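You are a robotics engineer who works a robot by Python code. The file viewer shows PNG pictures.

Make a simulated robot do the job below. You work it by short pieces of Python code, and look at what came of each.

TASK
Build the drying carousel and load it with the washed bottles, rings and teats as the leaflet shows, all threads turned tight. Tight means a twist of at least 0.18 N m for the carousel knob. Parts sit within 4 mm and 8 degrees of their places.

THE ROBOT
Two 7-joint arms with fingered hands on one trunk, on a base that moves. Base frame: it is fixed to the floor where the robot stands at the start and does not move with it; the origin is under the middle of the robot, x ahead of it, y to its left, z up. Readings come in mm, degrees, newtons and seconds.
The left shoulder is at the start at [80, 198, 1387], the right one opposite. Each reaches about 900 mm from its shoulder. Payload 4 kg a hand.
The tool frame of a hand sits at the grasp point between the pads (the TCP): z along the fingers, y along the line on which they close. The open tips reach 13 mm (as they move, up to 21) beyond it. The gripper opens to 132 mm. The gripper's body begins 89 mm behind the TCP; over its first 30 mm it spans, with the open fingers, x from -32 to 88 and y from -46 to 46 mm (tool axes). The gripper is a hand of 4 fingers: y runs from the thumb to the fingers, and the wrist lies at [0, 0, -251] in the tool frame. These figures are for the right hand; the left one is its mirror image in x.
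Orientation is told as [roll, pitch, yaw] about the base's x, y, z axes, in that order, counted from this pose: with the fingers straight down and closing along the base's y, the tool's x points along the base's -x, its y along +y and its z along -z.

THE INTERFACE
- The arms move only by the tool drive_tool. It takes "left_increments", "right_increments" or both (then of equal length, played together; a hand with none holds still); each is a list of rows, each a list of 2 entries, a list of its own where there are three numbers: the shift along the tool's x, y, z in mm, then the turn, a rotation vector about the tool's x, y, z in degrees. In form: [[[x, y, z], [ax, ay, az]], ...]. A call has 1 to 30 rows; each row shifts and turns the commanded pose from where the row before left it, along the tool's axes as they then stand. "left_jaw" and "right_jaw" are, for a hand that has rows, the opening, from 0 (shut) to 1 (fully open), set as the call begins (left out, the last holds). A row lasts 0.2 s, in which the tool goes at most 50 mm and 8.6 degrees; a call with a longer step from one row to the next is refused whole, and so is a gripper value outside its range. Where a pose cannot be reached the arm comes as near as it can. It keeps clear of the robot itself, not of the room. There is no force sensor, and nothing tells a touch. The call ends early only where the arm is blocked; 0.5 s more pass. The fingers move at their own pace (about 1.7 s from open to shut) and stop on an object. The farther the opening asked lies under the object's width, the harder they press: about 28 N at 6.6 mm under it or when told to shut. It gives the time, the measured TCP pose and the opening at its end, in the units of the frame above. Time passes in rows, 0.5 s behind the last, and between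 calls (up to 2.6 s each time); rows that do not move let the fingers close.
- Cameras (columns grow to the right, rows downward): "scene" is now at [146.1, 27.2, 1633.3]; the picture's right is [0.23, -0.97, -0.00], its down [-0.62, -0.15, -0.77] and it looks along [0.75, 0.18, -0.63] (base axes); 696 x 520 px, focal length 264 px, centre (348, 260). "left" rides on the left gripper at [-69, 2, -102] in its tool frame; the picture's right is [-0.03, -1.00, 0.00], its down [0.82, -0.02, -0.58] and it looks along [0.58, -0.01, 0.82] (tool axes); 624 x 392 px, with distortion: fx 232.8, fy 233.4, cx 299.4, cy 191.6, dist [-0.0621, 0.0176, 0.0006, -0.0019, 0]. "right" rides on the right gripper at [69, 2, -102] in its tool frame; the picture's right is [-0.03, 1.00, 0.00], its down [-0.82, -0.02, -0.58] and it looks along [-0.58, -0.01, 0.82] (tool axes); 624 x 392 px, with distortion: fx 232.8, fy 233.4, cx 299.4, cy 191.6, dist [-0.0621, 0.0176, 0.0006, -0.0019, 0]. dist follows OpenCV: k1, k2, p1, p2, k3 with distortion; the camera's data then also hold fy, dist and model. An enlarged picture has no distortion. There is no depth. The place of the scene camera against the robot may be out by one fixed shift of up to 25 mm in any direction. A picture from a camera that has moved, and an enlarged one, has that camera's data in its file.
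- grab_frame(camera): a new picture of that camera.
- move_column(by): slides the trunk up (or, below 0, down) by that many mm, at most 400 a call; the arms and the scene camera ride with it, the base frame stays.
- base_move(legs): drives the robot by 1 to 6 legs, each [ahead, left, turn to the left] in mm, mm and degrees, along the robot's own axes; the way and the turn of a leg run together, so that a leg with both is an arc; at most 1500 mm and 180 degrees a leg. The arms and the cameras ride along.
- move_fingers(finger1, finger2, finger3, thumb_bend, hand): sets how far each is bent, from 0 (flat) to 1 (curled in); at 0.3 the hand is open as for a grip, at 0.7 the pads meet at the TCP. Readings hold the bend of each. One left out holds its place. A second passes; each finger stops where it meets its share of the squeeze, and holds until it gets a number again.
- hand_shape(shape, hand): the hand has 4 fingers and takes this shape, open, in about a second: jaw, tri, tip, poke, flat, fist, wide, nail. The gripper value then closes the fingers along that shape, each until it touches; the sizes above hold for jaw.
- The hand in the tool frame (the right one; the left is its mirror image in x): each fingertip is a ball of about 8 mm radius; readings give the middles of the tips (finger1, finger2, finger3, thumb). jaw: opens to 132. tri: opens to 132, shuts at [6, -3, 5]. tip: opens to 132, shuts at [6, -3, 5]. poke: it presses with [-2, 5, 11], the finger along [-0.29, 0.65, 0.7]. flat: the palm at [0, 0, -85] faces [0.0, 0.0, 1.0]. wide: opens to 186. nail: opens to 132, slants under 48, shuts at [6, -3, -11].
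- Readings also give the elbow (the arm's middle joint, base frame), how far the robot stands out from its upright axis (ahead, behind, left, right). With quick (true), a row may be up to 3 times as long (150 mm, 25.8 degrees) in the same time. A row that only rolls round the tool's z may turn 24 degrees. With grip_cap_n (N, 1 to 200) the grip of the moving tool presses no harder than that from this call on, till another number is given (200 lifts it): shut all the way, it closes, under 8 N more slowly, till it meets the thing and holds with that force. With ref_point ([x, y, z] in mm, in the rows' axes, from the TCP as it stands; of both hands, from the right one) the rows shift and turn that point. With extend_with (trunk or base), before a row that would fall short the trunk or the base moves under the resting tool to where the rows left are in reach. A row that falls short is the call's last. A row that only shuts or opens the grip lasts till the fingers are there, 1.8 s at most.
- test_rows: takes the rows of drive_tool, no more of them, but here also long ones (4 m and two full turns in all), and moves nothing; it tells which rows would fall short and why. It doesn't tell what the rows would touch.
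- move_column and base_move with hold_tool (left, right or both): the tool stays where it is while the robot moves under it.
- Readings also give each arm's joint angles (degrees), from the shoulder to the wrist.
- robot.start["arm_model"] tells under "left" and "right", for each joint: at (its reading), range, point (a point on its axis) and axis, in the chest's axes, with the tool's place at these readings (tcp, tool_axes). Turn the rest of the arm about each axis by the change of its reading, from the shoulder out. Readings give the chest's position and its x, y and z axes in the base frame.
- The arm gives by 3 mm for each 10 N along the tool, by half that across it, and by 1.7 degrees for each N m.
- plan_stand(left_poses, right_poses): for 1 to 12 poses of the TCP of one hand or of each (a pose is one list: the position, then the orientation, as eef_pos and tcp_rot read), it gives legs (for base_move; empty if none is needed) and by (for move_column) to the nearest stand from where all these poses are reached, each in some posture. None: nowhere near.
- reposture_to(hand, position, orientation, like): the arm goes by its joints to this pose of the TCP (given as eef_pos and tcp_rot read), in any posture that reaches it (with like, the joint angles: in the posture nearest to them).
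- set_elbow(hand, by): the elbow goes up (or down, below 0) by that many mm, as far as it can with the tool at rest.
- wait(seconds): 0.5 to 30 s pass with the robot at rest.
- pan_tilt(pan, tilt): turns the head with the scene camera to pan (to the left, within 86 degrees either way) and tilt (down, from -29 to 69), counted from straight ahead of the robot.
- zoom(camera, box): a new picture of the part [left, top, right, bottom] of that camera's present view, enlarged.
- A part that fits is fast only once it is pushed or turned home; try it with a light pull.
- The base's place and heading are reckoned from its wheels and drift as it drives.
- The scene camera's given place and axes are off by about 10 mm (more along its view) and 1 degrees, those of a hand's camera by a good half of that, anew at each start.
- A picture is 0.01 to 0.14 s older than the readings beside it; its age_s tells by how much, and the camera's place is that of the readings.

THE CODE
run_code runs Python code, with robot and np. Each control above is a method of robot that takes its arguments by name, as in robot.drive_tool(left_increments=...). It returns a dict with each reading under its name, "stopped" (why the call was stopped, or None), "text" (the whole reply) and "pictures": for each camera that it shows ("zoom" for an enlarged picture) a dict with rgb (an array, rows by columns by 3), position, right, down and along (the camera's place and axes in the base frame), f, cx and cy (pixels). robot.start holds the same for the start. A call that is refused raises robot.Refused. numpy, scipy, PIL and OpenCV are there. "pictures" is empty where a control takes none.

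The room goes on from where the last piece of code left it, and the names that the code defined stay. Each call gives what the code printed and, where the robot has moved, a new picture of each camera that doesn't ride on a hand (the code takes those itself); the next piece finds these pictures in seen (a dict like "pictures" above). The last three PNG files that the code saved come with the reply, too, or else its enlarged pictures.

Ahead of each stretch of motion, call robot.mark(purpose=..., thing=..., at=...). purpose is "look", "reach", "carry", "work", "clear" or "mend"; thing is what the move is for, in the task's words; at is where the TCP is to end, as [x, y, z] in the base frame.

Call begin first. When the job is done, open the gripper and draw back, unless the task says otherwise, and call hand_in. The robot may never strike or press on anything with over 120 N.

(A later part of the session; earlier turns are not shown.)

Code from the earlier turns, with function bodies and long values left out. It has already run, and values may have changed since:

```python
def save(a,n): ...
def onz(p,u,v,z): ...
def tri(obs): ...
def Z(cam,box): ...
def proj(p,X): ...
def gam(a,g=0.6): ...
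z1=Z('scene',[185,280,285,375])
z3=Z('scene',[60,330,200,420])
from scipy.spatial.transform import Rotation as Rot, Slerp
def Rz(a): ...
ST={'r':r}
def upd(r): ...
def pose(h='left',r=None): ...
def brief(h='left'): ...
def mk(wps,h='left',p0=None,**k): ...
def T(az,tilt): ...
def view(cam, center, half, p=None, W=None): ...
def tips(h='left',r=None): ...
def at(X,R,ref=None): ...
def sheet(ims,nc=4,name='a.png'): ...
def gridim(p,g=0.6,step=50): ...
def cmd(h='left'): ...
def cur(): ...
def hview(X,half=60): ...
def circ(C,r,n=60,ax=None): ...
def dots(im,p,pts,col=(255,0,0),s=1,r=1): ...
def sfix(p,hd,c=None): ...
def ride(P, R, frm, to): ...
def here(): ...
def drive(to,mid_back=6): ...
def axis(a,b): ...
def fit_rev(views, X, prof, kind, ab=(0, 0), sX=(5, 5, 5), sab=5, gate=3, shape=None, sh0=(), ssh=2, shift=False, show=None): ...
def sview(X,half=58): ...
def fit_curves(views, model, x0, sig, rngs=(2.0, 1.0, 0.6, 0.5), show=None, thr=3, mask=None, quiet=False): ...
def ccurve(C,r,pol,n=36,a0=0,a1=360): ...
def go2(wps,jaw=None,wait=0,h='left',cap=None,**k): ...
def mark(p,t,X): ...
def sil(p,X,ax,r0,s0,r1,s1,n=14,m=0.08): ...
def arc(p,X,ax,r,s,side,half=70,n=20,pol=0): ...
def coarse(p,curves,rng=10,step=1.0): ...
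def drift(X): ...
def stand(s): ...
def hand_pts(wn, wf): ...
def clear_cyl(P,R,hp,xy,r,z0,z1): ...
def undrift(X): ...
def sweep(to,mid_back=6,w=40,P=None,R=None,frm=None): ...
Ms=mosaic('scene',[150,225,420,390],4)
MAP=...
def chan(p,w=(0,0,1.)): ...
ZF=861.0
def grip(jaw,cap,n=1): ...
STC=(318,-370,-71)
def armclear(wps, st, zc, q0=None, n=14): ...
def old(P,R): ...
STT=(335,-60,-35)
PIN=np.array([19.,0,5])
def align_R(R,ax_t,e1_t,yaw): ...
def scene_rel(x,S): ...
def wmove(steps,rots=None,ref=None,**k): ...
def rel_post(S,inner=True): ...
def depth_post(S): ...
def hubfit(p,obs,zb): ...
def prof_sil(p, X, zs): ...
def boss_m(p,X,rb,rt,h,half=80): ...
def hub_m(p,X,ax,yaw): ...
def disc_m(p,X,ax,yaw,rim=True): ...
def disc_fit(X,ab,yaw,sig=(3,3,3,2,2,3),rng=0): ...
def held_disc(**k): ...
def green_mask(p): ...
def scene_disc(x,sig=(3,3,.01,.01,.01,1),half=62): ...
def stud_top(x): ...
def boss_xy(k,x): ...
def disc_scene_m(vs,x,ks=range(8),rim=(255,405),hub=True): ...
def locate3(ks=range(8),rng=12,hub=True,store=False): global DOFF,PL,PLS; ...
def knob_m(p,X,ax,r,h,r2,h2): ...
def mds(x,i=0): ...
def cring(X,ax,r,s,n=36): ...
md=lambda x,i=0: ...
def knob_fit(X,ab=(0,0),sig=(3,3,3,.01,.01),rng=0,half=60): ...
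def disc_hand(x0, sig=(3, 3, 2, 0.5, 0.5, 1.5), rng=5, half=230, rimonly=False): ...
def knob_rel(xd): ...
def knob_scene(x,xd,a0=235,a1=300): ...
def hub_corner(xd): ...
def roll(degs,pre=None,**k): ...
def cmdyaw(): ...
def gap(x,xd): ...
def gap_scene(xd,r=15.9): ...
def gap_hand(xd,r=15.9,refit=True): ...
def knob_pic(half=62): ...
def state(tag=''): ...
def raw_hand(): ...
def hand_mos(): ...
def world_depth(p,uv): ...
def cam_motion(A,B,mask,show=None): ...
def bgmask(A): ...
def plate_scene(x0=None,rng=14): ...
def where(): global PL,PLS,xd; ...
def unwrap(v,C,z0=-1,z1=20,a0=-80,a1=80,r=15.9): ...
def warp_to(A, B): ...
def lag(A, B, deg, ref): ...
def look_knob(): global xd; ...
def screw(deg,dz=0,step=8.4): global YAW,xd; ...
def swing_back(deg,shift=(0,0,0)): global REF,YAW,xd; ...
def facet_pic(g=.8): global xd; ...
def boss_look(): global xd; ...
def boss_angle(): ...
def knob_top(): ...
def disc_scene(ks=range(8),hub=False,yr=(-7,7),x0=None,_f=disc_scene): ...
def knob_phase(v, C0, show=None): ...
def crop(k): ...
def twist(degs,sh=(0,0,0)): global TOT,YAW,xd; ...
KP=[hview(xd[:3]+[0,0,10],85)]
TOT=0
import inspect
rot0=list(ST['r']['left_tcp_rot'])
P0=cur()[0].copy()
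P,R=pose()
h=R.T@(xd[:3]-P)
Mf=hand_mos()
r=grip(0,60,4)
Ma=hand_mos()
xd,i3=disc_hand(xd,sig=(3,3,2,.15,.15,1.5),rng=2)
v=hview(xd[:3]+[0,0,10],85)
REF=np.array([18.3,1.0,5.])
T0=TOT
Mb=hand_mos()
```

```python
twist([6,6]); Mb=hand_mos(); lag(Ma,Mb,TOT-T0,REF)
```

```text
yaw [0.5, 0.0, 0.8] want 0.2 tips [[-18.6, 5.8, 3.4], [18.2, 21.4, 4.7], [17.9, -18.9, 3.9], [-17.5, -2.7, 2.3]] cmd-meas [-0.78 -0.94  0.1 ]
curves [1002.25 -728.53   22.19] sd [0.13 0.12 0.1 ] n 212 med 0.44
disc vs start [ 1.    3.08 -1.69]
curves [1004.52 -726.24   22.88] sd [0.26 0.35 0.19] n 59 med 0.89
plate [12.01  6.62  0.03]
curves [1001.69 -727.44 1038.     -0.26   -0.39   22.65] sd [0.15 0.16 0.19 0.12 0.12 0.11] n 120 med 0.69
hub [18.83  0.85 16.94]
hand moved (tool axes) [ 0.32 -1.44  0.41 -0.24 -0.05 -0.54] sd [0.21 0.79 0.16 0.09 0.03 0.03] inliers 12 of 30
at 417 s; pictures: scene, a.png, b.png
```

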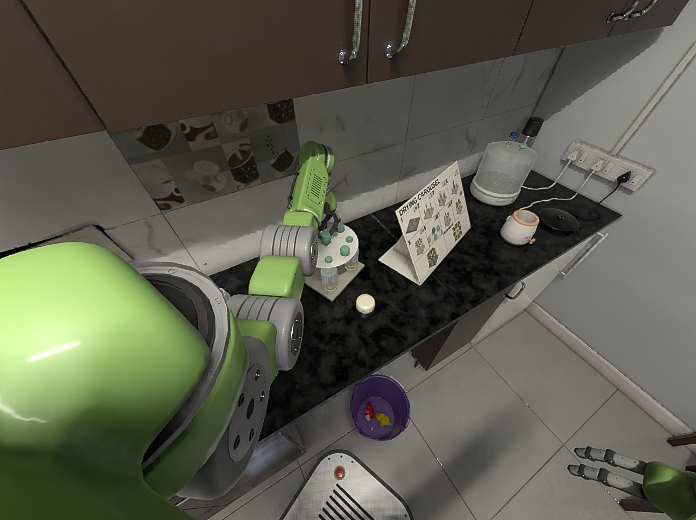

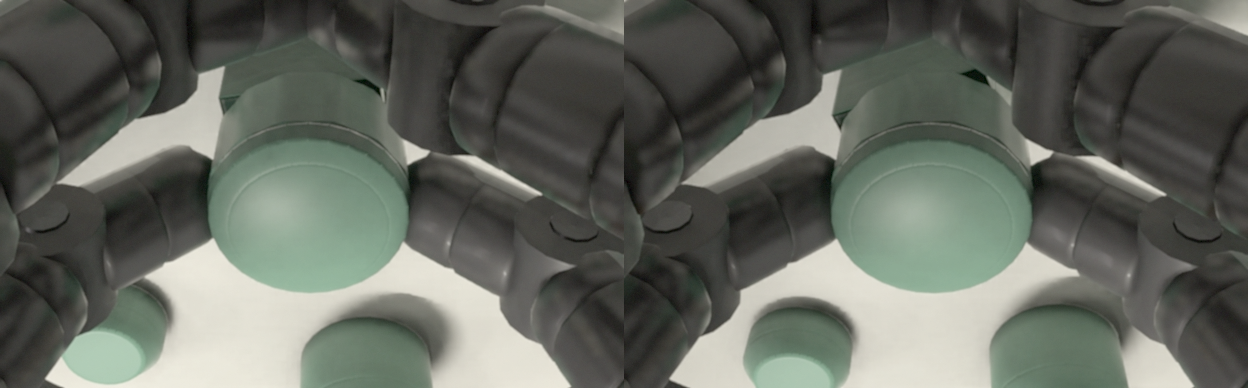

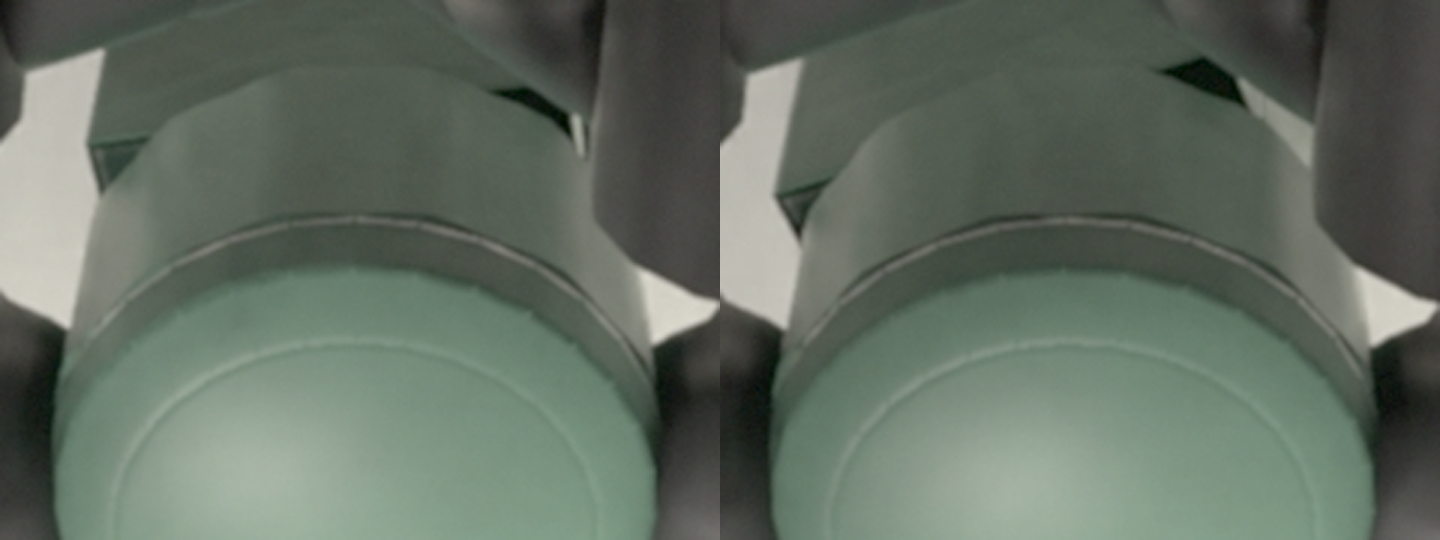

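```python
twist([6]); Ma=hand_mos(); rot0=list(ST['r']['left_tcp_rot']); P0=cur()[0].copy()
mark('clear','carousel knob',cur()[0])
r=grip(.42,60,1); brief()
Mb=hand_mos(); print('lag',lag(Ma,Mb,0,REF)); print(rot0,r['left_tcp_rot'],cur()[0]-P0,cmd()-cur()[0])
look_knob()
```

```text
yaw [0.5, -0.1, -5.3] want -5.8 tips [[-18.6, 5.8, 3.4], [18.2, 21.4, 4.7], [17.9, -18.9, 3.9], [-17.5, -2.7, 2.3]] cmd-meas [ 0.05 -0.41  0.23]
curves [1002.14 -728.54   22.18] sd [0.12 0.12 0.1 ] n 214 med 0.44
disc vs start [ 0.88  3.07 -1.7 ]
curves [1004.59 -726.18   22.85] sd [0.25 0.35 0.18] n 59 med 0.85
plate [12.07  6.69 -0.  ]
curves [1001.82 -727.39 1039.15   -0.28   -0.33   22.67] sd [0.14 0.16 0.2  0.12 0.12 0.1 ] n 122 med 0.65
hub [18.86  0.69 16.78]
grip 426.7 55.7 [[-18.1, 35.1, 5.1], [18.4, 36.1, 5.5], [17.1, -36.3, 4.9], [-17.8, -36.4, 4.8]]
t 426.7 pos [1019.5, -730.1, 1055.7] rot [0.6, 0.1, -5.7] w 55.7 q [31.1, 46.8, 28.6, 25.3, 135.3, 125.7, -103.7] elb [772.1, -546.8, 1286.3] base [324.5, -374.0, -67.6] chestz 1410.8
hand moved (tool axes) [ 0.37 -0.62 -1.4   0.01  0.05  0.49] sd [0.07 0.18 0.04 0.02 0.02 0.01] inliers 162 of 185
lag [ 0.37 -0.62 -1.39  0.01  0.05  0.49]
[0.5, -0.1, -5.3] [0.6, 0.1, -5.7] [-0.3  -0.61  0.7 ] [0.53 0.61 0.07]
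curves [1002.16 -728.38   22.46] sd [0.13 0.12 0.11] n 215 med 0.43
disc vs start [ 0.9   3.23 -1.42]
curves [1003.33 -728.34   21.46] sd [0.16 0.26 0.14] n 59 med 0.09
plate [10.82  4.52 -1.39]
curves [1001.67 -727.91 1038.1    -0.3    -0.27   23.01] sd [0.15 0.17 0.21 0.12 0.13 0.12] n 98 med 0.54
gap, body height [ 0.46 15.1 ] hub in tool [17.59  1.67 18.22] disc yaw 23.007584452303597
at 427 s; pictures: scene, b.png, a.png
```

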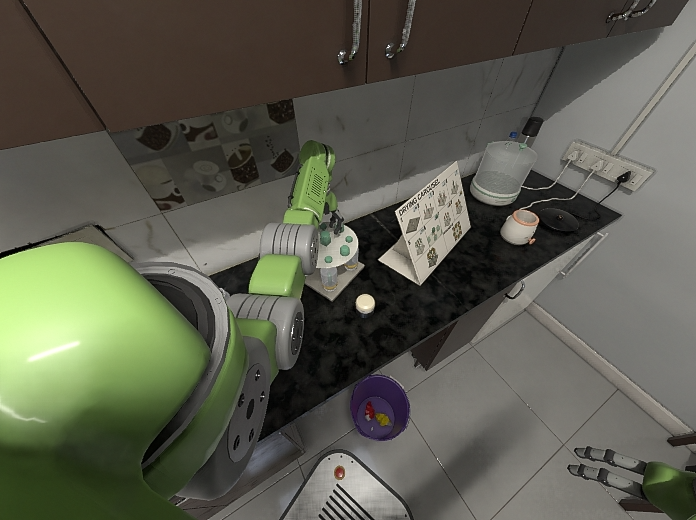

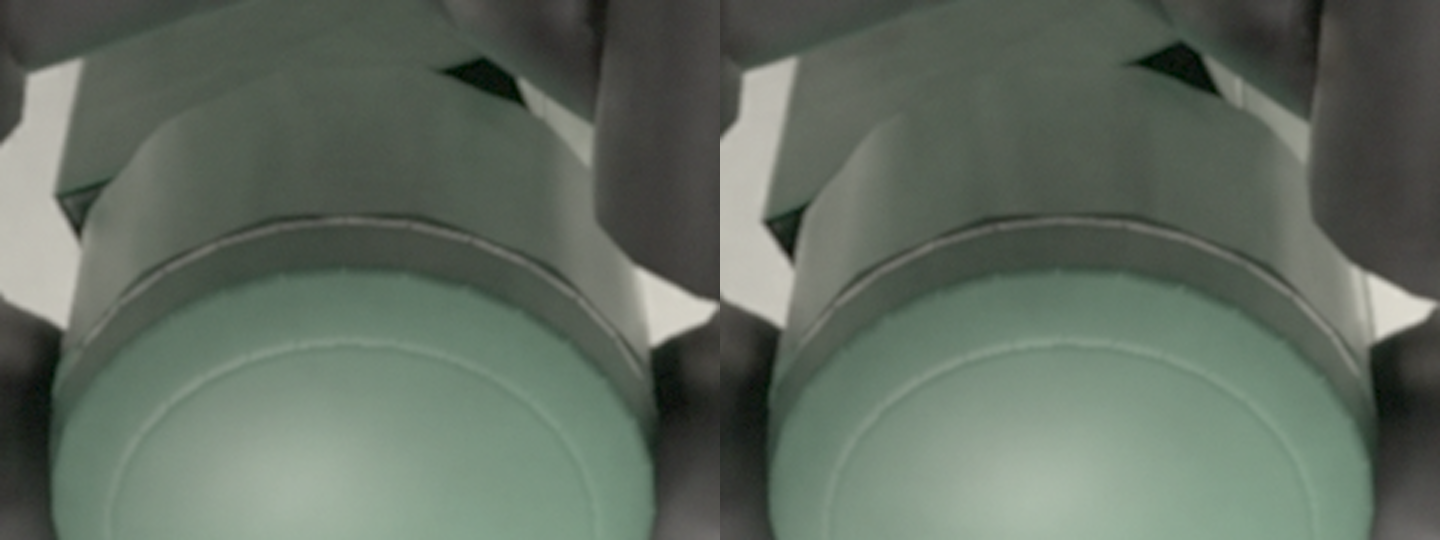

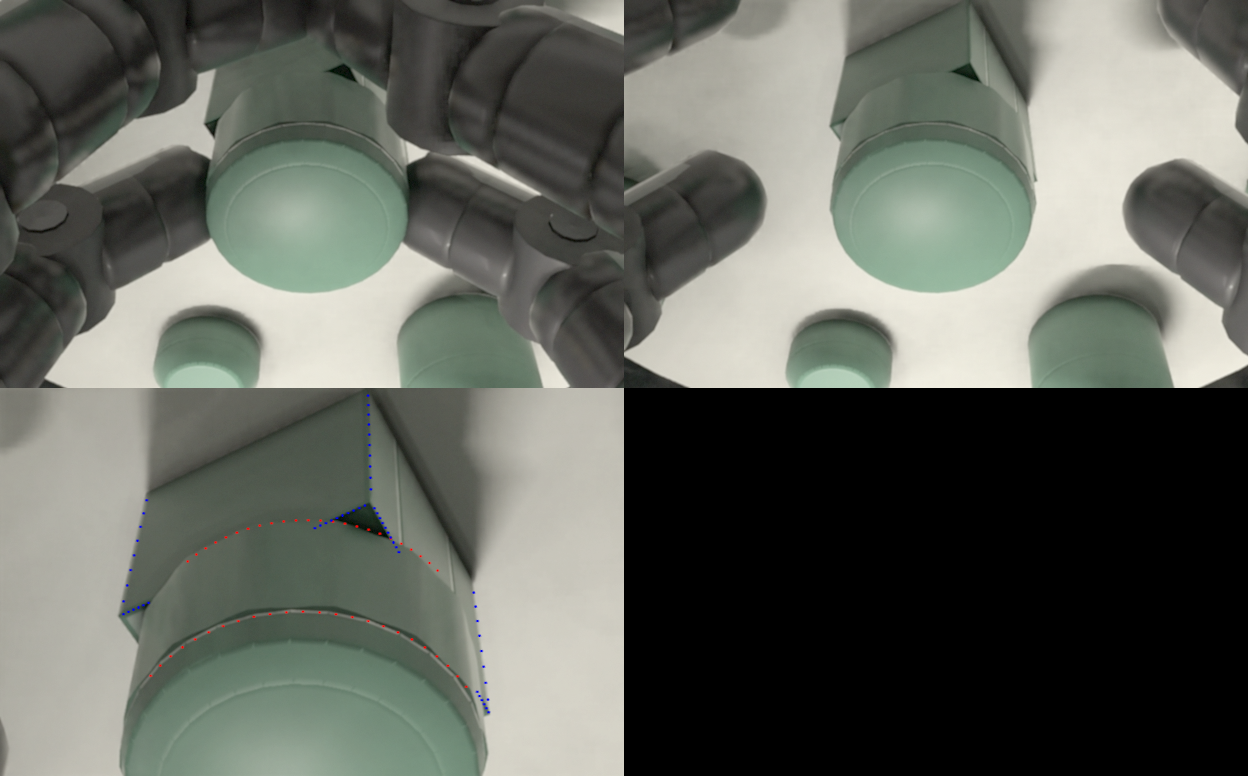

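```python
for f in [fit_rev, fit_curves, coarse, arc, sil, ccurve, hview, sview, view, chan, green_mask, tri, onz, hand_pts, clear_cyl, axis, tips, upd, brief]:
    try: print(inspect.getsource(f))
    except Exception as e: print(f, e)
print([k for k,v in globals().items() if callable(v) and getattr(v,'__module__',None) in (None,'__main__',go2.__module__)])
z=robot.zoom(camera='scene',box=[385,160,485,290])['pictures']['zoom']; save(z['rgb'],'a.png')
```

```text
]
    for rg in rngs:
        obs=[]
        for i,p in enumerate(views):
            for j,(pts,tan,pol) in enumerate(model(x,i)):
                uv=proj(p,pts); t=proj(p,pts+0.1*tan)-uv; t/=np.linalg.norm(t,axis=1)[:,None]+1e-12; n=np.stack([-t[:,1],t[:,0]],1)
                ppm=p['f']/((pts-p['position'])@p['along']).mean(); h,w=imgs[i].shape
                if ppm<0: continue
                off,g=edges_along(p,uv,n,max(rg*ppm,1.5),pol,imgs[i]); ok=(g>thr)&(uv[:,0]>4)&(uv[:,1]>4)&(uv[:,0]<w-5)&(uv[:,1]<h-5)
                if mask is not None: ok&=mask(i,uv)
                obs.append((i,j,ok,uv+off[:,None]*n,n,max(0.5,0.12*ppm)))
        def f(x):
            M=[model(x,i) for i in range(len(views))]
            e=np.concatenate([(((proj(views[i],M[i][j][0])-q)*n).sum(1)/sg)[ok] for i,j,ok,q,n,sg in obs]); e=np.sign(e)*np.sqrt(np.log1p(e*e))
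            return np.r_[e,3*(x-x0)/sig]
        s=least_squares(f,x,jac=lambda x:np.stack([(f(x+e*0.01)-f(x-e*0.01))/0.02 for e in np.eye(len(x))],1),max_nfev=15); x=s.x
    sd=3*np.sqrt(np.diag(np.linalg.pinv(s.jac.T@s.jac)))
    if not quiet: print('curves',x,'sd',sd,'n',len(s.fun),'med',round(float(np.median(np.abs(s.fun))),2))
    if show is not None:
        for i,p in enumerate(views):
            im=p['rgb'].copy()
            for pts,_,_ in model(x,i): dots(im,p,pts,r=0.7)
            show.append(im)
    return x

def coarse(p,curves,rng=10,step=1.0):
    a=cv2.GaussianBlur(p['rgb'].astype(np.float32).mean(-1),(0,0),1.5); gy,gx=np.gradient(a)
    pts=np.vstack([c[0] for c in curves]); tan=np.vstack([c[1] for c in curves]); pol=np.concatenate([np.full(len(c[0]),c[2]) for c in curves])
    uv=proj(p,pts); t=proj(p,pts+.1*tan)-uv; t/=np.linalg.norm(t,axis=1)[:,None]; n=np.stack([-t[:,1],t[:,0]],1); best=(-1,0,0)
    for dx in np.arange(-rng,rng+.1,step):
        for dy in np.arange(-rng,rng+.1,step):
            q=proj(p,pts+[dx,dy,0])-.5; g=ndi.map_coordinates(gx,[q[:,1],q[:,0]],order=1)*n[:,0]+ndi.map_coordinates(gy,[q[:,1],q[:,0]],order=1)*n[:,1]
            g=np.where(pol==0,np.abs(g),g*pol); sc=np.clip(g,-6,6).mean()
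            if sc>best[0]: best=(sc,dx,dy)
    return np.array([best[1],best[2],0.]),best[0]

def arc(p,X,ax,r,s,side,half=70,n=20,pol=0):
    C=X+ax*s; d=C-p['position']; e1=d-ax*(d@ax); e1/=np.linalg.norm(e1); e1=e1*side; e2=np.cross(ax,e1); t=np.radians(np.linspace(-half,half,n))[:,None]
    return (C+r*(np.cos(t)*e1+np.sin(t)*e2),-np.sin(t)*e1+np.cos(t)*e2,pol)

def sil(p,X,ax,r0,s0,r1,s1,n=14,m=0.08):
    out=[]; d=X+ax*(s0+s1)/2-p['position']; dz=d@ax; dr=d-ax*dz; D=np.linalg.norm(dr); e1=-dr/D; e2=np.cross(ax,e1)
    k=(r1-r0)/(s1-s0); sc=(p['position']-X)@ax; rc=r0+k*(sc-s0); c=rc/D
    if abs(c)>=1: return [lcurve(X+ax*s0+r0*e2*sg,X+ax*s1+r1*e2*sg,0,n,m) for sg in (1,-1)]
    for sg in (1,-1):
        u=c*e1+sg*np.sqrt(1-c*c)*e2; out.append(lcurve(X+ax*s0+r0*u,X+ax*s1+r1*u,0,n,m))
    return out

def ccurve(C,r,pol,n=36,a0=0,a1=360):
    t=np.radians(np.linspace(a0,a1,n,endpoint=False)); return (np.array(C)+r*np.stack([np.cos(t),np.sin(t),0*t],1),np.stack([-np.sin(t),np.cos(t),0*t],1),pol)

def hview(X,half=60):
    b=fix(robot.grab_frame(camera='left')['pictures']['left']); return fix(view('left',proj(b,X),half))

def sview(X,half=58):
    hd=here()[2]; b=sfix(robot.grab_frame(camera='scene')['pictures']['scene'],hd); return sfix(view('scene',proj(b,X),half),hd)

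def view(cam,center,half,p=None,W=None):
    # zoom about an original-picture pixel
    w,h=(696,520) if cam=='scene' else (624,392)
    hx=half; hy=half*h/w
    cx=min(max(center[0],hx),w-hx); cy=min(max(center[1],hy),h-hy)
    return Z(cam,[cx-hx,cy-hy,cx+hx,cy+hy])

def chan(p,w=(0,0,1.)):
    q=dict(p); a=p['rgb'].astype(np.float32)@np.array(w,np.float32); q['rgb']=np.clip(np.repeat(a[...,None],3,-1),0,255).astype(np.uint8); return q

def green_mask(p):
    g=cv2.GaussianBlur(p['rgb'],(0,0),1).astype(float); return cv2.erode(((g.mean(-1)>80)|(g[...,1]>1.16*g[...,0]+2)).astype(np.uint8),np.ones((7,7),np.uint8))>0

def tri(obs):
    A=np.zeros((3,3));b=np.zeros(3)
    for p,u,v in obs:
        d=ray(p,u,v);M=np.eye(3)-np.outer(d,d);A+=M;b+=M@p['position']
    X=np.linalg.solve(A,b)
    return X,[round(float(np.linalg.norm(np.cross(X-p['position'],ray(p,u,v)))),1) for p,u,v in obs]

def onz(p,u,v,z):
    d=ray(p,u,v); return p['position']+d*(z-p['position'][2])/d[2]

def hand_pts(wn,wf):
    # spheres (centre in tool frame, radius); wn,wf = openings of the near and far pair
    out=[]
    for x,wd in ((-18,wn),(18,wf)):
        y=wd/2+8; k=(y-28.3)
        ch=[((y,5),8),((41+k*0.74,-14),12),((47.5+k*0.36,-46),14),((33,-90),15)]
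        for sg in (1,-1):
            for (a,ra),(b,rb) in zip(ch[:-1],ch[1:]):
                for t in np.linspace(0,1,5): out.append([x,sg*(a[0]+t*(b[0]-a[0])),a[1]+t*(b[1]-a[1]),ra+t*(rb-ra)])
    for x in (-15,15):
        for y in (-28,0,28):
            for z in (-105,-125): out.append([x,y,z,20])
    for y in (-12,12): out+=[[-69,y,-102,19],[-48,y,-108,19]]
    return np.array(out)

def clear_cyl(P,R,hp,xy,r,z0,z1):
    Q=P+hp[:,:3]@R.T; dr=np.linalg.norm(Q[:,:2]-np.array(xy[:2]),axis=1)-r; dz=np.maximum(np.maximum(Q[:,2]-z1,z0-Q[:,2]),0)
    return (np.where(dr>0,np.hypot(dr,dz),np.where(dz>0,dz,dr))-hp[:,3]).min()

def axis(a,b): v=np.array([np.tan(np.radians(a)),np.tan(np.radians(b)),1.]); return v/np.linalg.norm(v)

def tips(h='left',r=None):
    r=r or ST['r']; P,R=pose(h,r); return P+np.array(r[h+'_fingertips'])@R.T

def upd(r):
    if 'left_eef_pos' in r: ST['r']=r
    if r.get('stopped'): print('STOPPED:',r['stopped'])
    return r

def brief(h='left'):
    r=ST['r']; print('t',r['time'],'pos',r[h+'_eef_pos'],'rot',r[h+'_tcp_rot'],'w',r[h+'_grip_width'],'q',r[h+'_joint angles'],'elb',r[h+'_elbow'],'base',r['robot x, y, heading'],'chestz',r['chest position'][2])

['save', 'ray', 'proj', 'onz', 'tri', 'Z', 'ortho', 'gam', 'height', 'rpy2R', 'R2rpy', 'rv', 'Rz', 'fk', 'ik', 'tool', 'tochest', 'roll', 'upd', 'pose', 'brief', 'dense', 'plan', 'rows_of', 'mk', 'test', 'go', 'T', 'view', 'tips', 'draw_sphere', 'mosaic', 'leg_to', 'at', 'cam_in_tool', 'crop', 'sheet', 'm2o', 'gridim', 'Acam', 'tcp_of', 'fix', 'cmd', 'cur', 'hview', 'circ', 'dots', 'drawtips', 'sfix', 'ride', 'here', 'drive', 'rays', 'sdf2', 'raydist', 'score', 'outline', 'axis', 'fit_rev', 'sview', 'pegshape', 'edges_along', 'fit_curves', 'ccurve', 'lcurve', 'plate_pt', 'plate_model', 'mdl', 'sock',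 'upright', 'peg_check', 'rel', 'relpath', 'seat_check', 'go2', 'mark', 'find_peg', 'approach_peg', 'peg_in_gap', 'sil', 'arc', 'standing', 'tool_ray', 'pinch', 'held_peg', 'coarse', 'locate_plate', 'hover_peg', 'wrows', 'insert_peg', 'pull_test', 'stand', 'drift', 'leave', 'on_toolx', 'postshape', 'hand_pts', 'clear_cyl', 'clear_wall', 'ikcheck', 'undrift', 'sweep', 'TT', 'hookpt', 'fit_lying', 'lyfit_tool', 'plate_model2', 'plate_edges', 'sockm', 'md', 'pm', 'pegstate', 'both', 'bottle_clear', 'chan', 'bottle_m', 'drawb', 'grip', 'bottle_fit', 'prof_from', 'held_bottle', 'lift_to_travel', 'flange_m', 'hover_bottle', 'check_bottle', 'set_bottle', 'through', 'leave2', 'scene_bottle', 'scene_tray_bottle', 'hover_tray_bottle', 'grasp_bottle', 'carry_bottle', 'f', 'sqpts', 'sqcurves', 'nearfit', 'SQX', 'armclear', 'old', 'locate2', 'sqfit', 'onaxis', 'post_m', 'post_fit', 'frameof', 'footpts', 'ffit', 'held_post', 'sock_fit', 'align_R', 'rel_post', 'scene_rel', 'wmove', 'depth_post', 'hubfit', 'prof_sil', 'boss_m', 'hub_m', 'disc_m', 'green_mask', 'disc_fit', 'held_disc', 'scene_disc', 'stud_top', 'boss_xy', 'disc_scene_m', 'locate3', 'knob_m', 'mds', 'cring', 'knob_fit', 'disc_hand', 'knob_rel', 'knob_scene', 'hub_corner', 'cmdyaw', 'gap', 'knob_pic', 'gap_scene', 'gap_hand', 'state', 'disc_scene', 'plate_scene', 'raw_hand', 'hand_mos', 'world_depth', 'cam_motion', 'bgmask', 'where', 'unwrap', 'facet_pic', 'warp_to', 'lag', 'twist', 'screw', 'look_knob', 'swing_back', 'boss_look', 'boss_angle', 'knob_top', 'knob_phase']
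at 427 s; pictures: a.png
```

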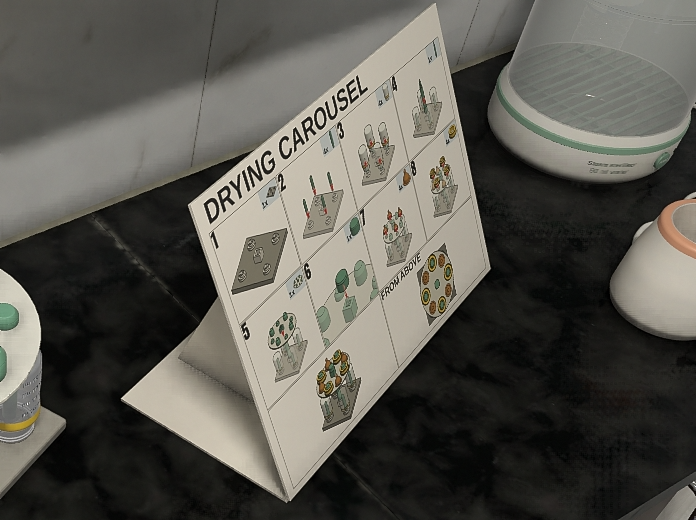

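```python
import os
cands=[]
for k,v in list(globals().items()):
    if isinstance(v,dict) and 'rgb' in v and 'position' in v:
        for t in ('t1','t2','t3'):
            X=np.r_[MAP[t],880]; d=(X-v['position'])@v['along']
            if d>0:
                uv=proj(v,X); h,w=v['rgb'].shape[:2]
                if 20<uv[0]<w-20 and 20<uv[1]<h-20: cands.append((round(v['f']/d,2),k,t))
print(sorted(cands)[::-1][:20]); print(os.listdir('pics')[:10],len(os.listdir('pics')))
```

```text
[(np.float64(1.77), 'z3', 't1'), (np.float64(1.72), 'z1', 't3'), (np.float64(1.62), 'z3', 't2'), (np.float64(1.56), 'z3', 't3'), (np.float64(1.41), 'M_s2', 't1'), (np.float64(1.37), 'q2', 't1'), (np.float64(1.33), 'Ms', 't1'), (np.float64(1.33), 'M_s4', 't3'), (np.float64(1.31), 'Ms', 't2'), (np.float64(1.31), 'M_s4', 't2'), (np.float64(1.3), 'Ms', 't3'), (np.float64(1.29), 'q4', 't3'), (np.float64(1.29), 'M_s2', 't2'), (np.float64(1.28), 'q4', 't2'), (np.float64(1.28), 'M_s4', 't1'), (np.float64(1.26), 'q2', 't2'), (np.float64(1.25), 'q4', 't1'), (np.float64(1.24), 'M_s2', 't3'), (np.float64(1.21), 'q2', 't3'), (np.float64(1.14), 'zr2', 't3')]
['1779_zoom.png', '1115_zoom.png', '1725_zoom.png', '1844_zoom.png', '011_zoom.png', '986_left.png', '645_scene.json', '784_left.json', '1554_left.json', '1541_left.json'] 3428
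at 427 s; pictures: none, as the robot has not moved
```

View /workdir/runs/start0/leaf.png

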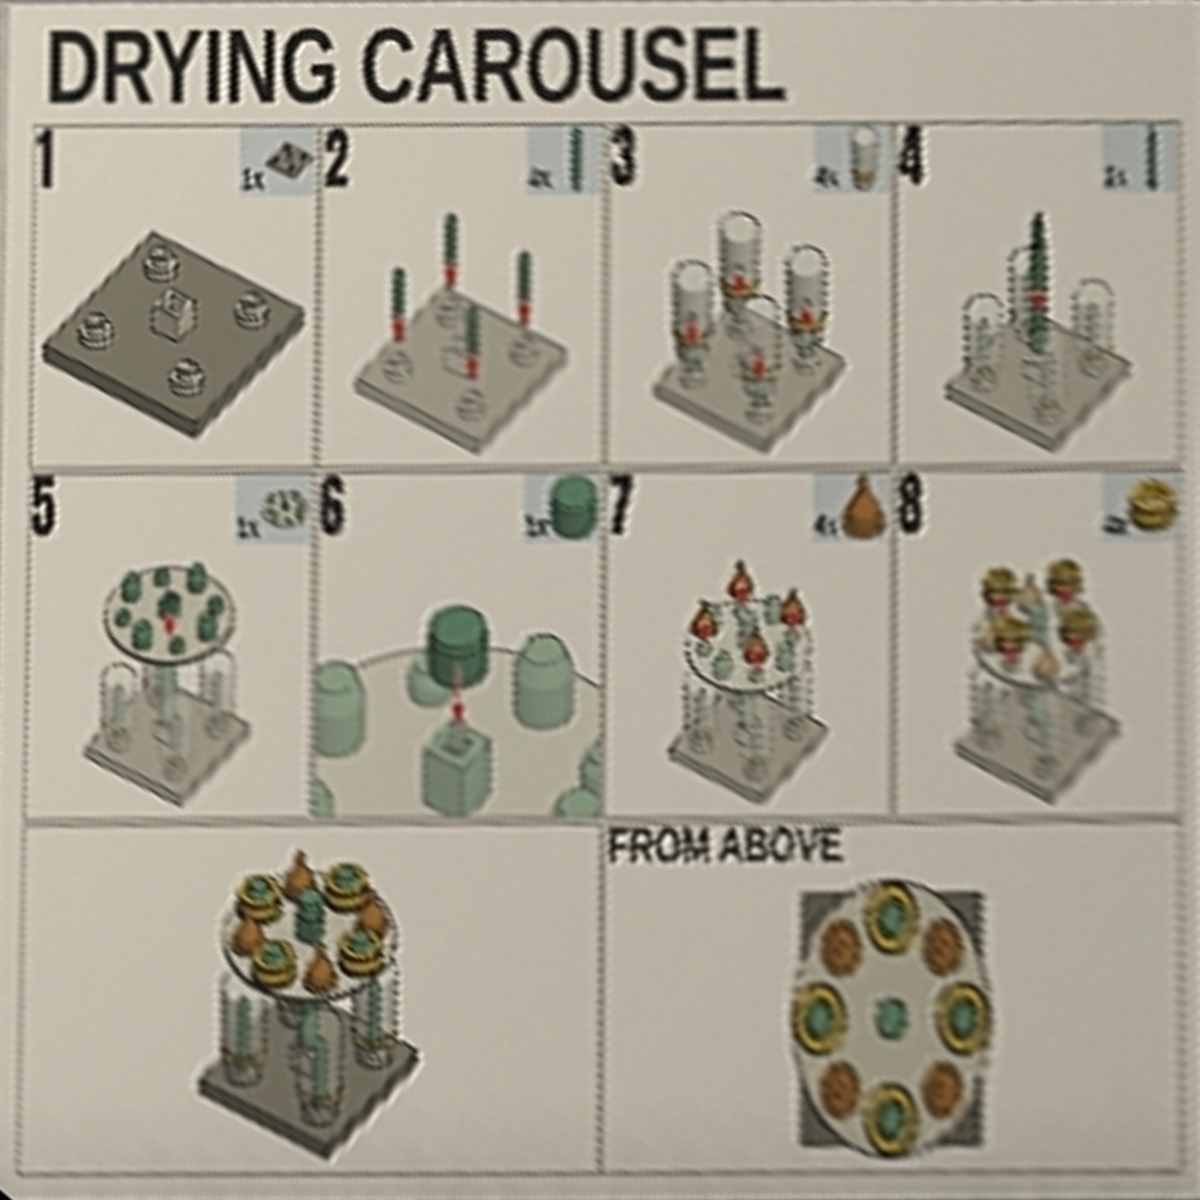

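```python
save(gam(z3['rgb'],.8),'a.png'); save(gam(z1['rgb'],.8),'b.png'); save(gam(Ms['rgb'],.8),'c.png'); print(z3['position'],z1['position'],Ms['rgb'].shape)
```

```text
[ 112.9  -79.9 1627.8] [ 112.9  -79.9 1627.8] (660, 1080, 3)
at 427 s; pictures: a.png, b.png, c.png
```

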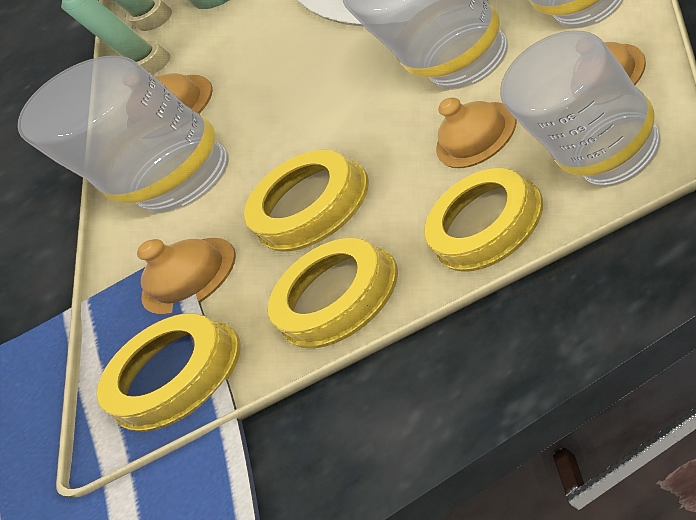

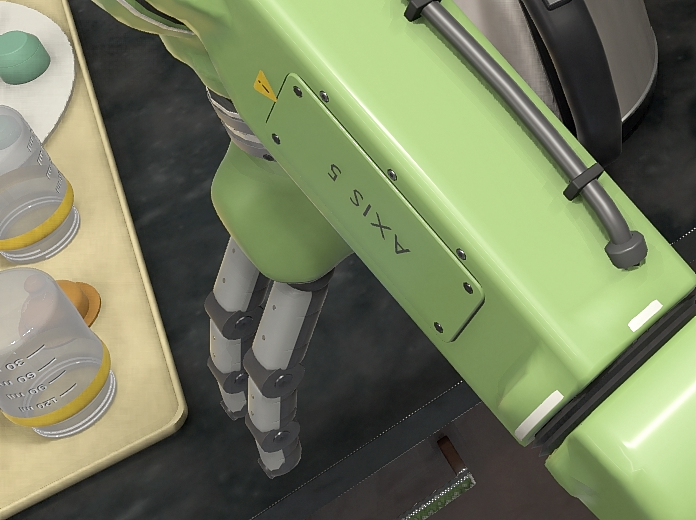

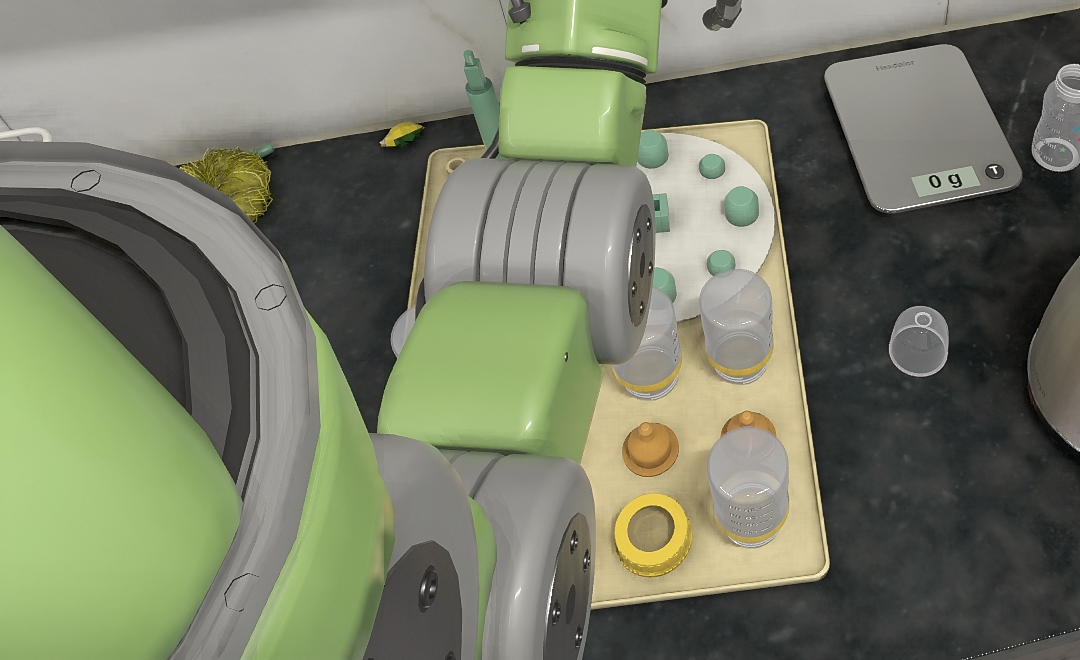

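```python
hd=here()[2]; s=sfix(robot.grab_frame(camera='scene')['pictures']['scene'],hd); zf=sfix(Z('scene',[260,300,540,510]),hd); save(gridim(zf) if False else gam(zf['rgb'],.7),'a.png')
print({k:v for k,v in ST['r'].items() if 'stand' in k or 'out' in k})
for nm,(u,v,z) in dict(bucket_rim_near=(372,438,250),bucket_rim_l=(351,403,250),bucket_rim_r=(408,412,250),bucket_bot=(378,412,10),door=(430,367,100),white=(345,450,30)).items():
    X=onz(s,u,v,z); print(nm,X.round(0),undrift(X).round(0))
```

```text
{"left joints allow a turn about the tool's z of": [70.0, -280.0], 'stands out': [670.0, 275.0, 599.0, 415.0]}
bucket_rim_near [ 519. -637.  250.] [ 482. -640.  250.]
bucket_rim_l [ 686. -633.  250.] [ 650. -647.  250.]
bucket_rim_r [ 513. -839.  250.] [ 463. -842.  250.]
bucket_bot [ 617. -765.   10.] [ 572. -774.   10.]
door [  633. -1138.   100.] [  563. -1148.   100.]
white [ 565. -521.   30.] [ 537. -528.   30.]
at 427 s; pictures: a.png
```

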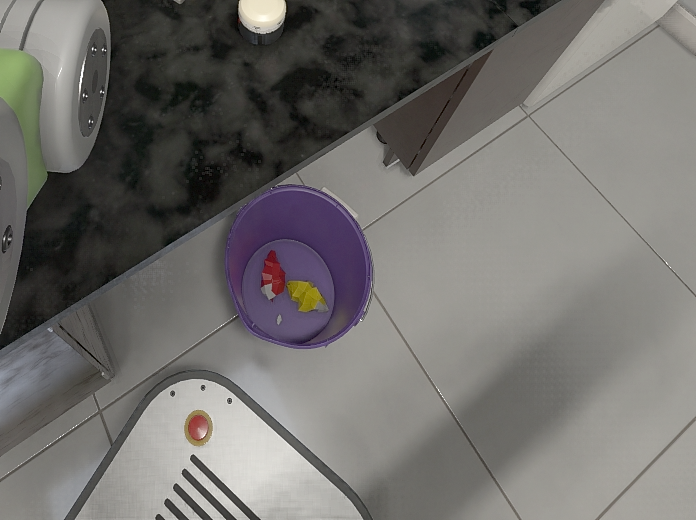

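```python
PLS=np.array([1003.86,-727.47,888.8,22.56]); PL0=np.array([969.82,-762.23,888.8,18.80]); PL=PLS+[1.2,-1.2,0,0]
print('here old',undrift([*here()[:2],0]),here()[2]-(PLS[3]-PL0[3]),'STC',STC,stand(STC))
def shoulder(st): return np.r_[st[:2],0]+Rz(st[2])@[80,198,0]
def bold(k): return boss_xy(k,[PL0[0],PL0[1],PL0[3]])
STN=(325,-300,-40); STF=(325,-385,-86)
for k in range(8):
    b=bold(k); print(k,b.round(0),[ (int(np.linalg.norm(b-shoulder(s))),int(np.degrees(np.arctan2(*(b-shoulder(s))[1::-1])))) for s in (STC,STF)])
for t in ('t1','t2','t3','t4','r1','r2','r3','r4'):
    b=np.r_[MAP[t],0]; print(t,b,[ (int(np.linalg.norm(b-shoulder(s))),int(np.degrees(np.arctan2(*(b-shoulder(s))[1::-1])))) for s in (STN,(330,-200,-40),STT)])
Po,Ro=old(*pose()); print(Po)
trav=(np.array([975,-745,1112.]),T(-135,0))
o,q=armclear([(Po,Ro),(Po+[0,0,30],Ro),trav],STC,1410,n=5); print(*o,sep='\n')
w0=ride(*trav,STN,STC); g=at([*MAP['t3'],ZF+31+50],T(-5,0))
o,q=armclear([w0,(np.array([900,-90,1075.]),T(-40,0)),g,(g[0]-[0,0,50],g[1])],STN,1410,q0=q,n=12); print(*o,sep='\n')
```

```text
here old [ 315.1  -364.97    0.  ] -71.35999999999999 STC (318, -370, -71) (np.float64(327.72166762172765), np.float64(-378.82886532319657), np.float64(-67.24))
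0 [1046. -736.    0.] [(625, -34), (591, -28)]
1 [1005. -690.    0.] [(565, -33), (533, -26)]
2 [ 944. -686.    0.] [(512, -36), (477, -29)]
3 [ 898. -727.    0.] [(503, -43), (460, -36)]
4 [ 894. -788.    0.] [(544, -48), (497, -42)]
5 [ 934. -835.    0.] [(606, -48), (558, -43)]
6 [ 996. -839.    0.] [(651, -44), (607, -39)]
7 [1042. -798.    0.] [(659, -39), (620, -34)]
t1 [859.5 205.5   0. ] [(532, 49), (457, 41), (376, 23)]
t2 [837.3  56.4   0. ] [(412, 38), (354, 26), (323, 0)]
t3 [822.2 -20.8   0. ] [(356, 30), (313, 14), (317, -14)]
t4 [985 190   0] [(611, 39), (549, 31), (489, 15)]
r1 [802.7 223.3   0. ] [(512, 55), (430, 48), (333, 30)]
r2 [862.  143.3   0. ] [(488, 44), (420, 35), (358, 14)]
r3 [787.6 146.7   0. ] [(441, 51), (364, 42), (288, 18)]
r4 [771.5  70.2   0. ] [(373, 46), (304, 33), (257, 3)]
[ 985.25 -765.88 1055.7 ]
([985.0, -766.0, 1056.0], [751.0, -568.0, 1284.0], 188, np.float64(0.0), [31.0, 45.0, 30.0, 26.0, 135.0, 127.0, -104.0])
([985.0, -765.0, 1087.0], [752.0, -568.0, 1298.0], 199, np.float64(0.0), [31.0, 45.0, 35.0, 24.0, 131.0, 132.0, -104.0])
([982.0, -758.0, 1095.0], [749.0, -564.0, 1292.0], 192, np.float64(0.0), [31.0, 43.0, 36.0, 27.0, 128.0, 137.0, -92.0])
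([978.0, -752.0, 1104.0], [747.0, -559.0, 1287.0], 185, np.float64(0.0), [31.0, 41.0, 38.0, 31.0, 125.0, 142.0, -78.0])
([976.0, -747.0, 1109.0], [746.0, -557.0, 1283.0], 181, np.float64(0.0), [32.0, 40.0, 39.0, 33.0, 122.0, 145.0, -69.0])
([975.0, -745.0, 1112.0], [745.0, -555.0, 1282.0], 179, np.float64(0.0), [32.0, 39.0, 39.0, 34.0, 121.0, 147.0, -65.0])
([1081.0, -283.0, 1112.0], [786.0, -239.0, 1282.0], 126, np.float64(0.0), [32.0, 39.0, 39.0, 34.0, 121.0, 147.0, -65.0])
([1069.0, -270.0, 1109.0], [775.0, -232.0, 1272.0], 117, np.float64(0.0), [33.0, 34.0, 44.0, 35.0, 118.0, 150.0, -64.0])
([1045.0, -245.0, 1105.0], [753.0, -219.0, 1257.0], 103, np.float64(0.0), [35.0, 25.0, 53.0, 38.0, 114.0, 155.0, -63.0])
([1014.0, -211.0, 1098.0], [724.0, -204.0, 1243.0], 93, np.float64(0.0), [39.0, 14.0, 62.0, 41.0, 109.0, 160.0, -60.0])
([982.0, -178.0, 1092.0], [695.0, -190.0, 1231.0], 92, np.float64(0.0), [43.0, 4.0, 70.0, 44.0, 106.0, 164.0, -56.0])
([951.0, -144.0, 1085.0], [665.0, -179.0, 1225.0], 99, np.float64(0.0), [47.0, -5.0, 77.0, 46.0, 106.0, 164.0, -50.0])
([920.0, -111.0, 1079.0], [638.0, -171.0, 1218.0], 109, np.float64(0.0), [52.0, -14.0, 82.0, 50.0, 106.0, 164.0, -44.0])
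([888.0, -82.0, 1058.0], [614.0, -167.0, 1197.0], 108, np.float64(0.0), [57.0, -19.0, 79.0, 59.0, 106.0, 164.0, -38.0])
([858.0, -59.0, 1019.0], [590.0, -167.0, 1164.0], 101, np.float64(0.0), [62.0, -22.0, 68.0, 71.0, 109.0, 160.0, -28.0])
([827.0, -37.0, 979.0], [566.0, -171.0, 1135.0], 100, np.float64(0.0), [68.0, -22.0, 56.0, 81.0, 116.0, 153.0, -16.0])
([806.0, -21.0, 944.0], [551.0, -175.0, 1118.0], 103, np.float64(0.0), [71.0, -21.0, 47.0, 85.0, 122.0, 145.0, -4.0])
([803.0, -19.0, 912.0], [545.0, -178.0, 1108.0], 100, np.float64(0.0), [72.0, -19.0, 40.0, 86.0, 128.0, 137.0, 1.0])
([803.0, -19.0, 897.0], [544.0, -179.0, 1104.0], 99, np.float64(0.0), [72.0, -18.0, 38.0, 85.0, 131.0, 133.0, 4.0])
at 427 s; pictures: none, as the robot has not moved
```

```python
def tpose(trav): return (drift(trav[0]),Rz(PLS[3]-PL0[3])@trav[1])
P,R=pose(); tr=tpose((np.array([975,-745,1108.]),T(-140,0)))
mark('clear','carousel knob',tr[0])
go2([(P+[0,0,32],R),tr],start=.35,blend=25,v=44,end=.4)
print(sweep(stand(STN)))
X=drift([*MAP['t3'],ZF]); mark('reach','teat',X+[0,0,31])
drive(stand(STN))
vs=sview(X+[0,0,15],60); save(gam(vs['rgb'],.8),'a.png')
```

```text
rows 9 err [ 0.7   1.04 -0.5 ] [-0.14 -0.14 -0.26]
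t 429.0 pos [1008.6, -708.9, 1107.5] rot [-0.2, 0.0, 43.5] w 55.5 q [32.4, 40.4, 37.4, 34.3, 121.8, 145.7, -69.5] elb [760.4, -534.6, 1279.9] base [324.6, -374.0, -67.6] chestz 1408.6
[(1000, -689, 'wall', 110, 'cab', 48), (1021, -633, 'wall', 95, 'cab', 48), (1039, -576, 'wall', 85, 'cab', 49), (1052, -518, 'wall', 80, 'cab', 51), (1067, -459, 'wall', 69, 'cab', 48), (1077, -400, 'wall', 62, 'cab', 46), (1084, -340, 'wall', 60, 'cab', 44), (1086, -279, 'wall', 62, 'cab', 42)]
[[-30.0, 13.7, 15.68], [-16.5, 29.7, 15.68]] took 2.8000000000000114
t 431.8 pos [1087.2, -238.0, 1107.7] rot [-0.4, 0.1, 74.9] w 55.5 q [32.4, 40.6, 37.1, 34.3, 122.0, 145.6, -69.4] elb [785.7, -216.9, 1280.2] base [327.3, -309.5, -36.3] chestz 1408.0
at 432 s; pictures: scene, a.png
```

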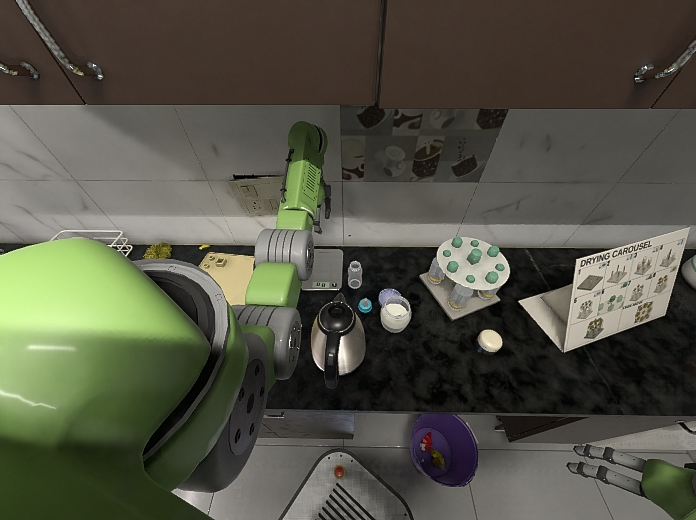

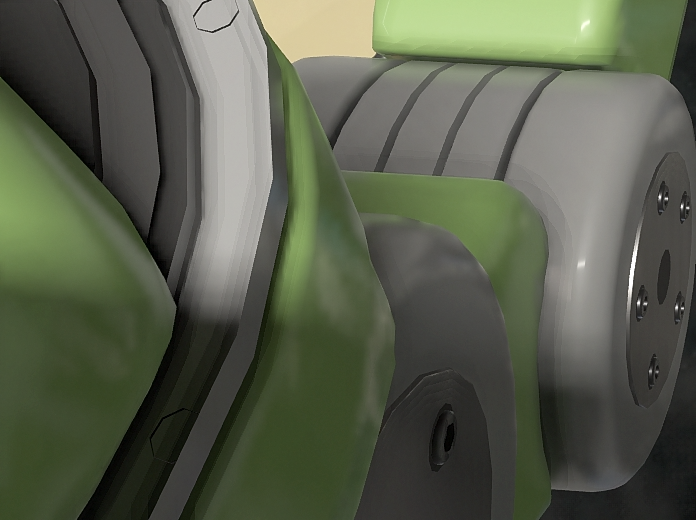

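```python
Po,Ro=old(*pose()); g=at([*MAP['t3'],ZF+31+50],T(-5,0))
ws=[(Po,Ro),(np.array([850,-60,985.]),T(-20,0)),g]
o,q=armclear(ws,STN,1408,n=12); print(*o,sep='\n')
vs=sview(np.r_[PLS[:2],960],62); save(gam(vs['rgb'],.8),'a.png'); save(gam(robot.grab_frame(camera='left')['pictures']['left']['rgb'],.7),'b.png')
```

```text
([1085.0, -279.0, 1108.0], [788.0, -237.0, 1278.0], 122, np.float64(0.0), [32.0, 40.0, 38.0, 35.0, 122.0, 146.0, -69.0])
([1074.0, -269.0, 1102.0], [778.0, -231.0, 1266.0], 111, np.float64(0.0), [33.0, 35.0, 41.0, 37.0, 120.0, 148.0, -68.0])
([1053.0, -249.0, 1091.0], [758.0, -221.0, 1247.0], 93, np.float64(0.0), [35.0, 27.0, 47.0, 41.0, 116.0, 152.0, -65.0])
([1024.0, -223.0, 1076.0], [732.0, -208.0, 1225.0], 75, np.float64(0.0), [38.0, 17.0, 53.0, 46.0, 113.0, 156.0, -61.0])
([996.0, -196.0, 1061.0], [705.0, -197.0, 1206.0], 64, np.float64(0.0), [41.0, 9.0, 57.0, 52.0, 110.0, 159.0, -56.0])
([968.0, -170.0, 1047.0], [679.0, -188.0, 1188.0], 61, np.float64(0.0), [44.0, 1.0, 59.0, 58.0, 108.0, 162.0, -51.0])
([940.0, -144.0, 1032.0], [654.0, -180.0, 1172.0], 63, np.float64(0.0), [48.0, -5.0, 59.0, 64.0, 106.0, 163.0, -45.0])
([912.0, -118.0, 1017.0], [630.0, -175.0, 1156.0], 67, np.float64(0.0), [52.0, -10.0, 57.0, 71.0, 106.0, 164.0, -39.0])
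([884.0, -91.0, 1003.0], [607.0, -171.0, 1142.0], 74, np.float64(0.0), [56.0, -13.0, 54.0, 77.0, 106.0, 164.0, -33.0])
([855.0, -65.0, 987.0], [587.0, -169.0, 1127.0], 83, np.float64(0.0), [62.0, -15.0, 49.0, 84.0, 107.0, 163.0, -27.0])
([830.0, -42.0, 969.0], [570.0, -170.0, 1114.0], 91, np.float64(0.0), [67.0, -15.0, 43.0, 90.0, 110.0, 160.0, -20.0])
([812.0, -26.0, 954.0], [559.0, -172.0, 1105.0], 98, np.float64(0.0), [70.0, -15.0, 37.0, 93.0, 113.0, 156.0, -15.0])
([803.0, -19.0, 947.0], [554.0, -172.0, 1101.0], 101, np.float64(0.0), [72.0, -15.0, 35.0, 95.0, 114.0, 154.0, -13.0])
at 432 s; pictures: a.png, b.png
```

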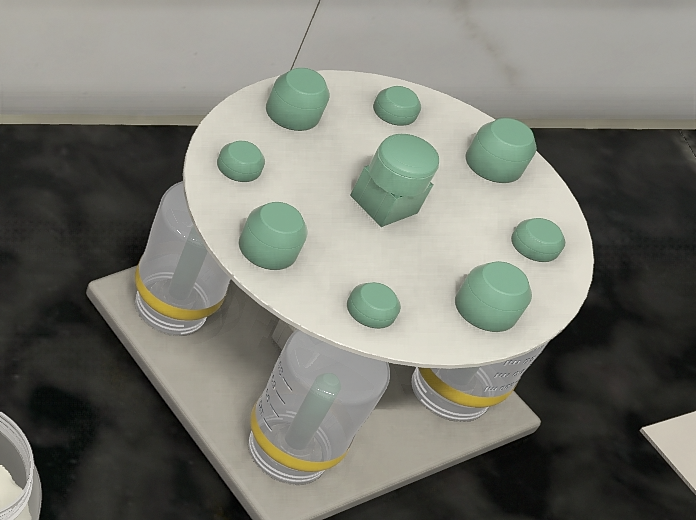

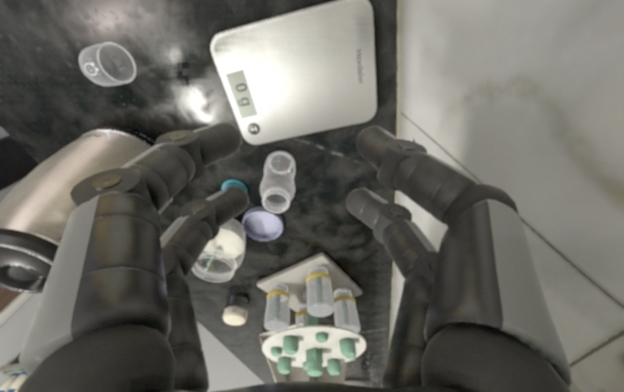

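```python
def reach_over(key,az,zg,ref,name,jaw,up=48,off=(0,0),mids=None,st=None):
    X=drift([*MAP[key],ZF])+[*off,0]; a=PLS[3]-PL0[3]; R=T(az+a,0); w=at(X+[0,0,zg+up],R,ref); P,R0=pose()
    d=P-w[0]; d[2]=0; d=d/np.linalg.norm(d)*min(60,np.linalg.norm(d)*.3)
    Rm=Rot.from_rotvec(Rot.from_matrix(R0@R.T).as_rotvec()*.16).as_matrix()@R
    ws=(mids or [])+[(w[0]+d+[0,0,38],Rm),w]
    t=robot.test_rows(left_increments=mk(ws,p0=(cmd(),R0),v=44,end=.15,blend=50)[:30])
    if 'every row is in reach' not in t: print(t['text']); return None
    mark('reach',name,w[0]-[0,0,up]); go2(ws,jaw=jaw,v=44,end=.15,blend=50); return X
X=reach_over('t3',-5,31,PIN,'teat',.28)
v=hview(X+[0,0,18],70); b=robot.grab_frame(camera='left')['pictures']['left']
im=gam(v['rgb'],.8).copy(); dots(im,v,circ(X,22,36)); dots(im,v,circ(X+[0,0,34],5,12)); sheet([gam(b['rgb'],.8),im],2)
```

```text
rows 16 err [-0.44 -1.09  1.4 ] [-0.2   0.   -0.06]
t 436.1 pos [788.5, 2.0, 946.4] rot [0.2, 0.0, 178.7] w 37.6 q [72.1, -17.0, 39.6, 89.5, 120.8, 147.0, -6.5] elb [548.8, -168.0, 1115.2] base [327.3, -309.7, -36.3] chestz 1416.8
at 436 s; pictures: scene, a.png
```

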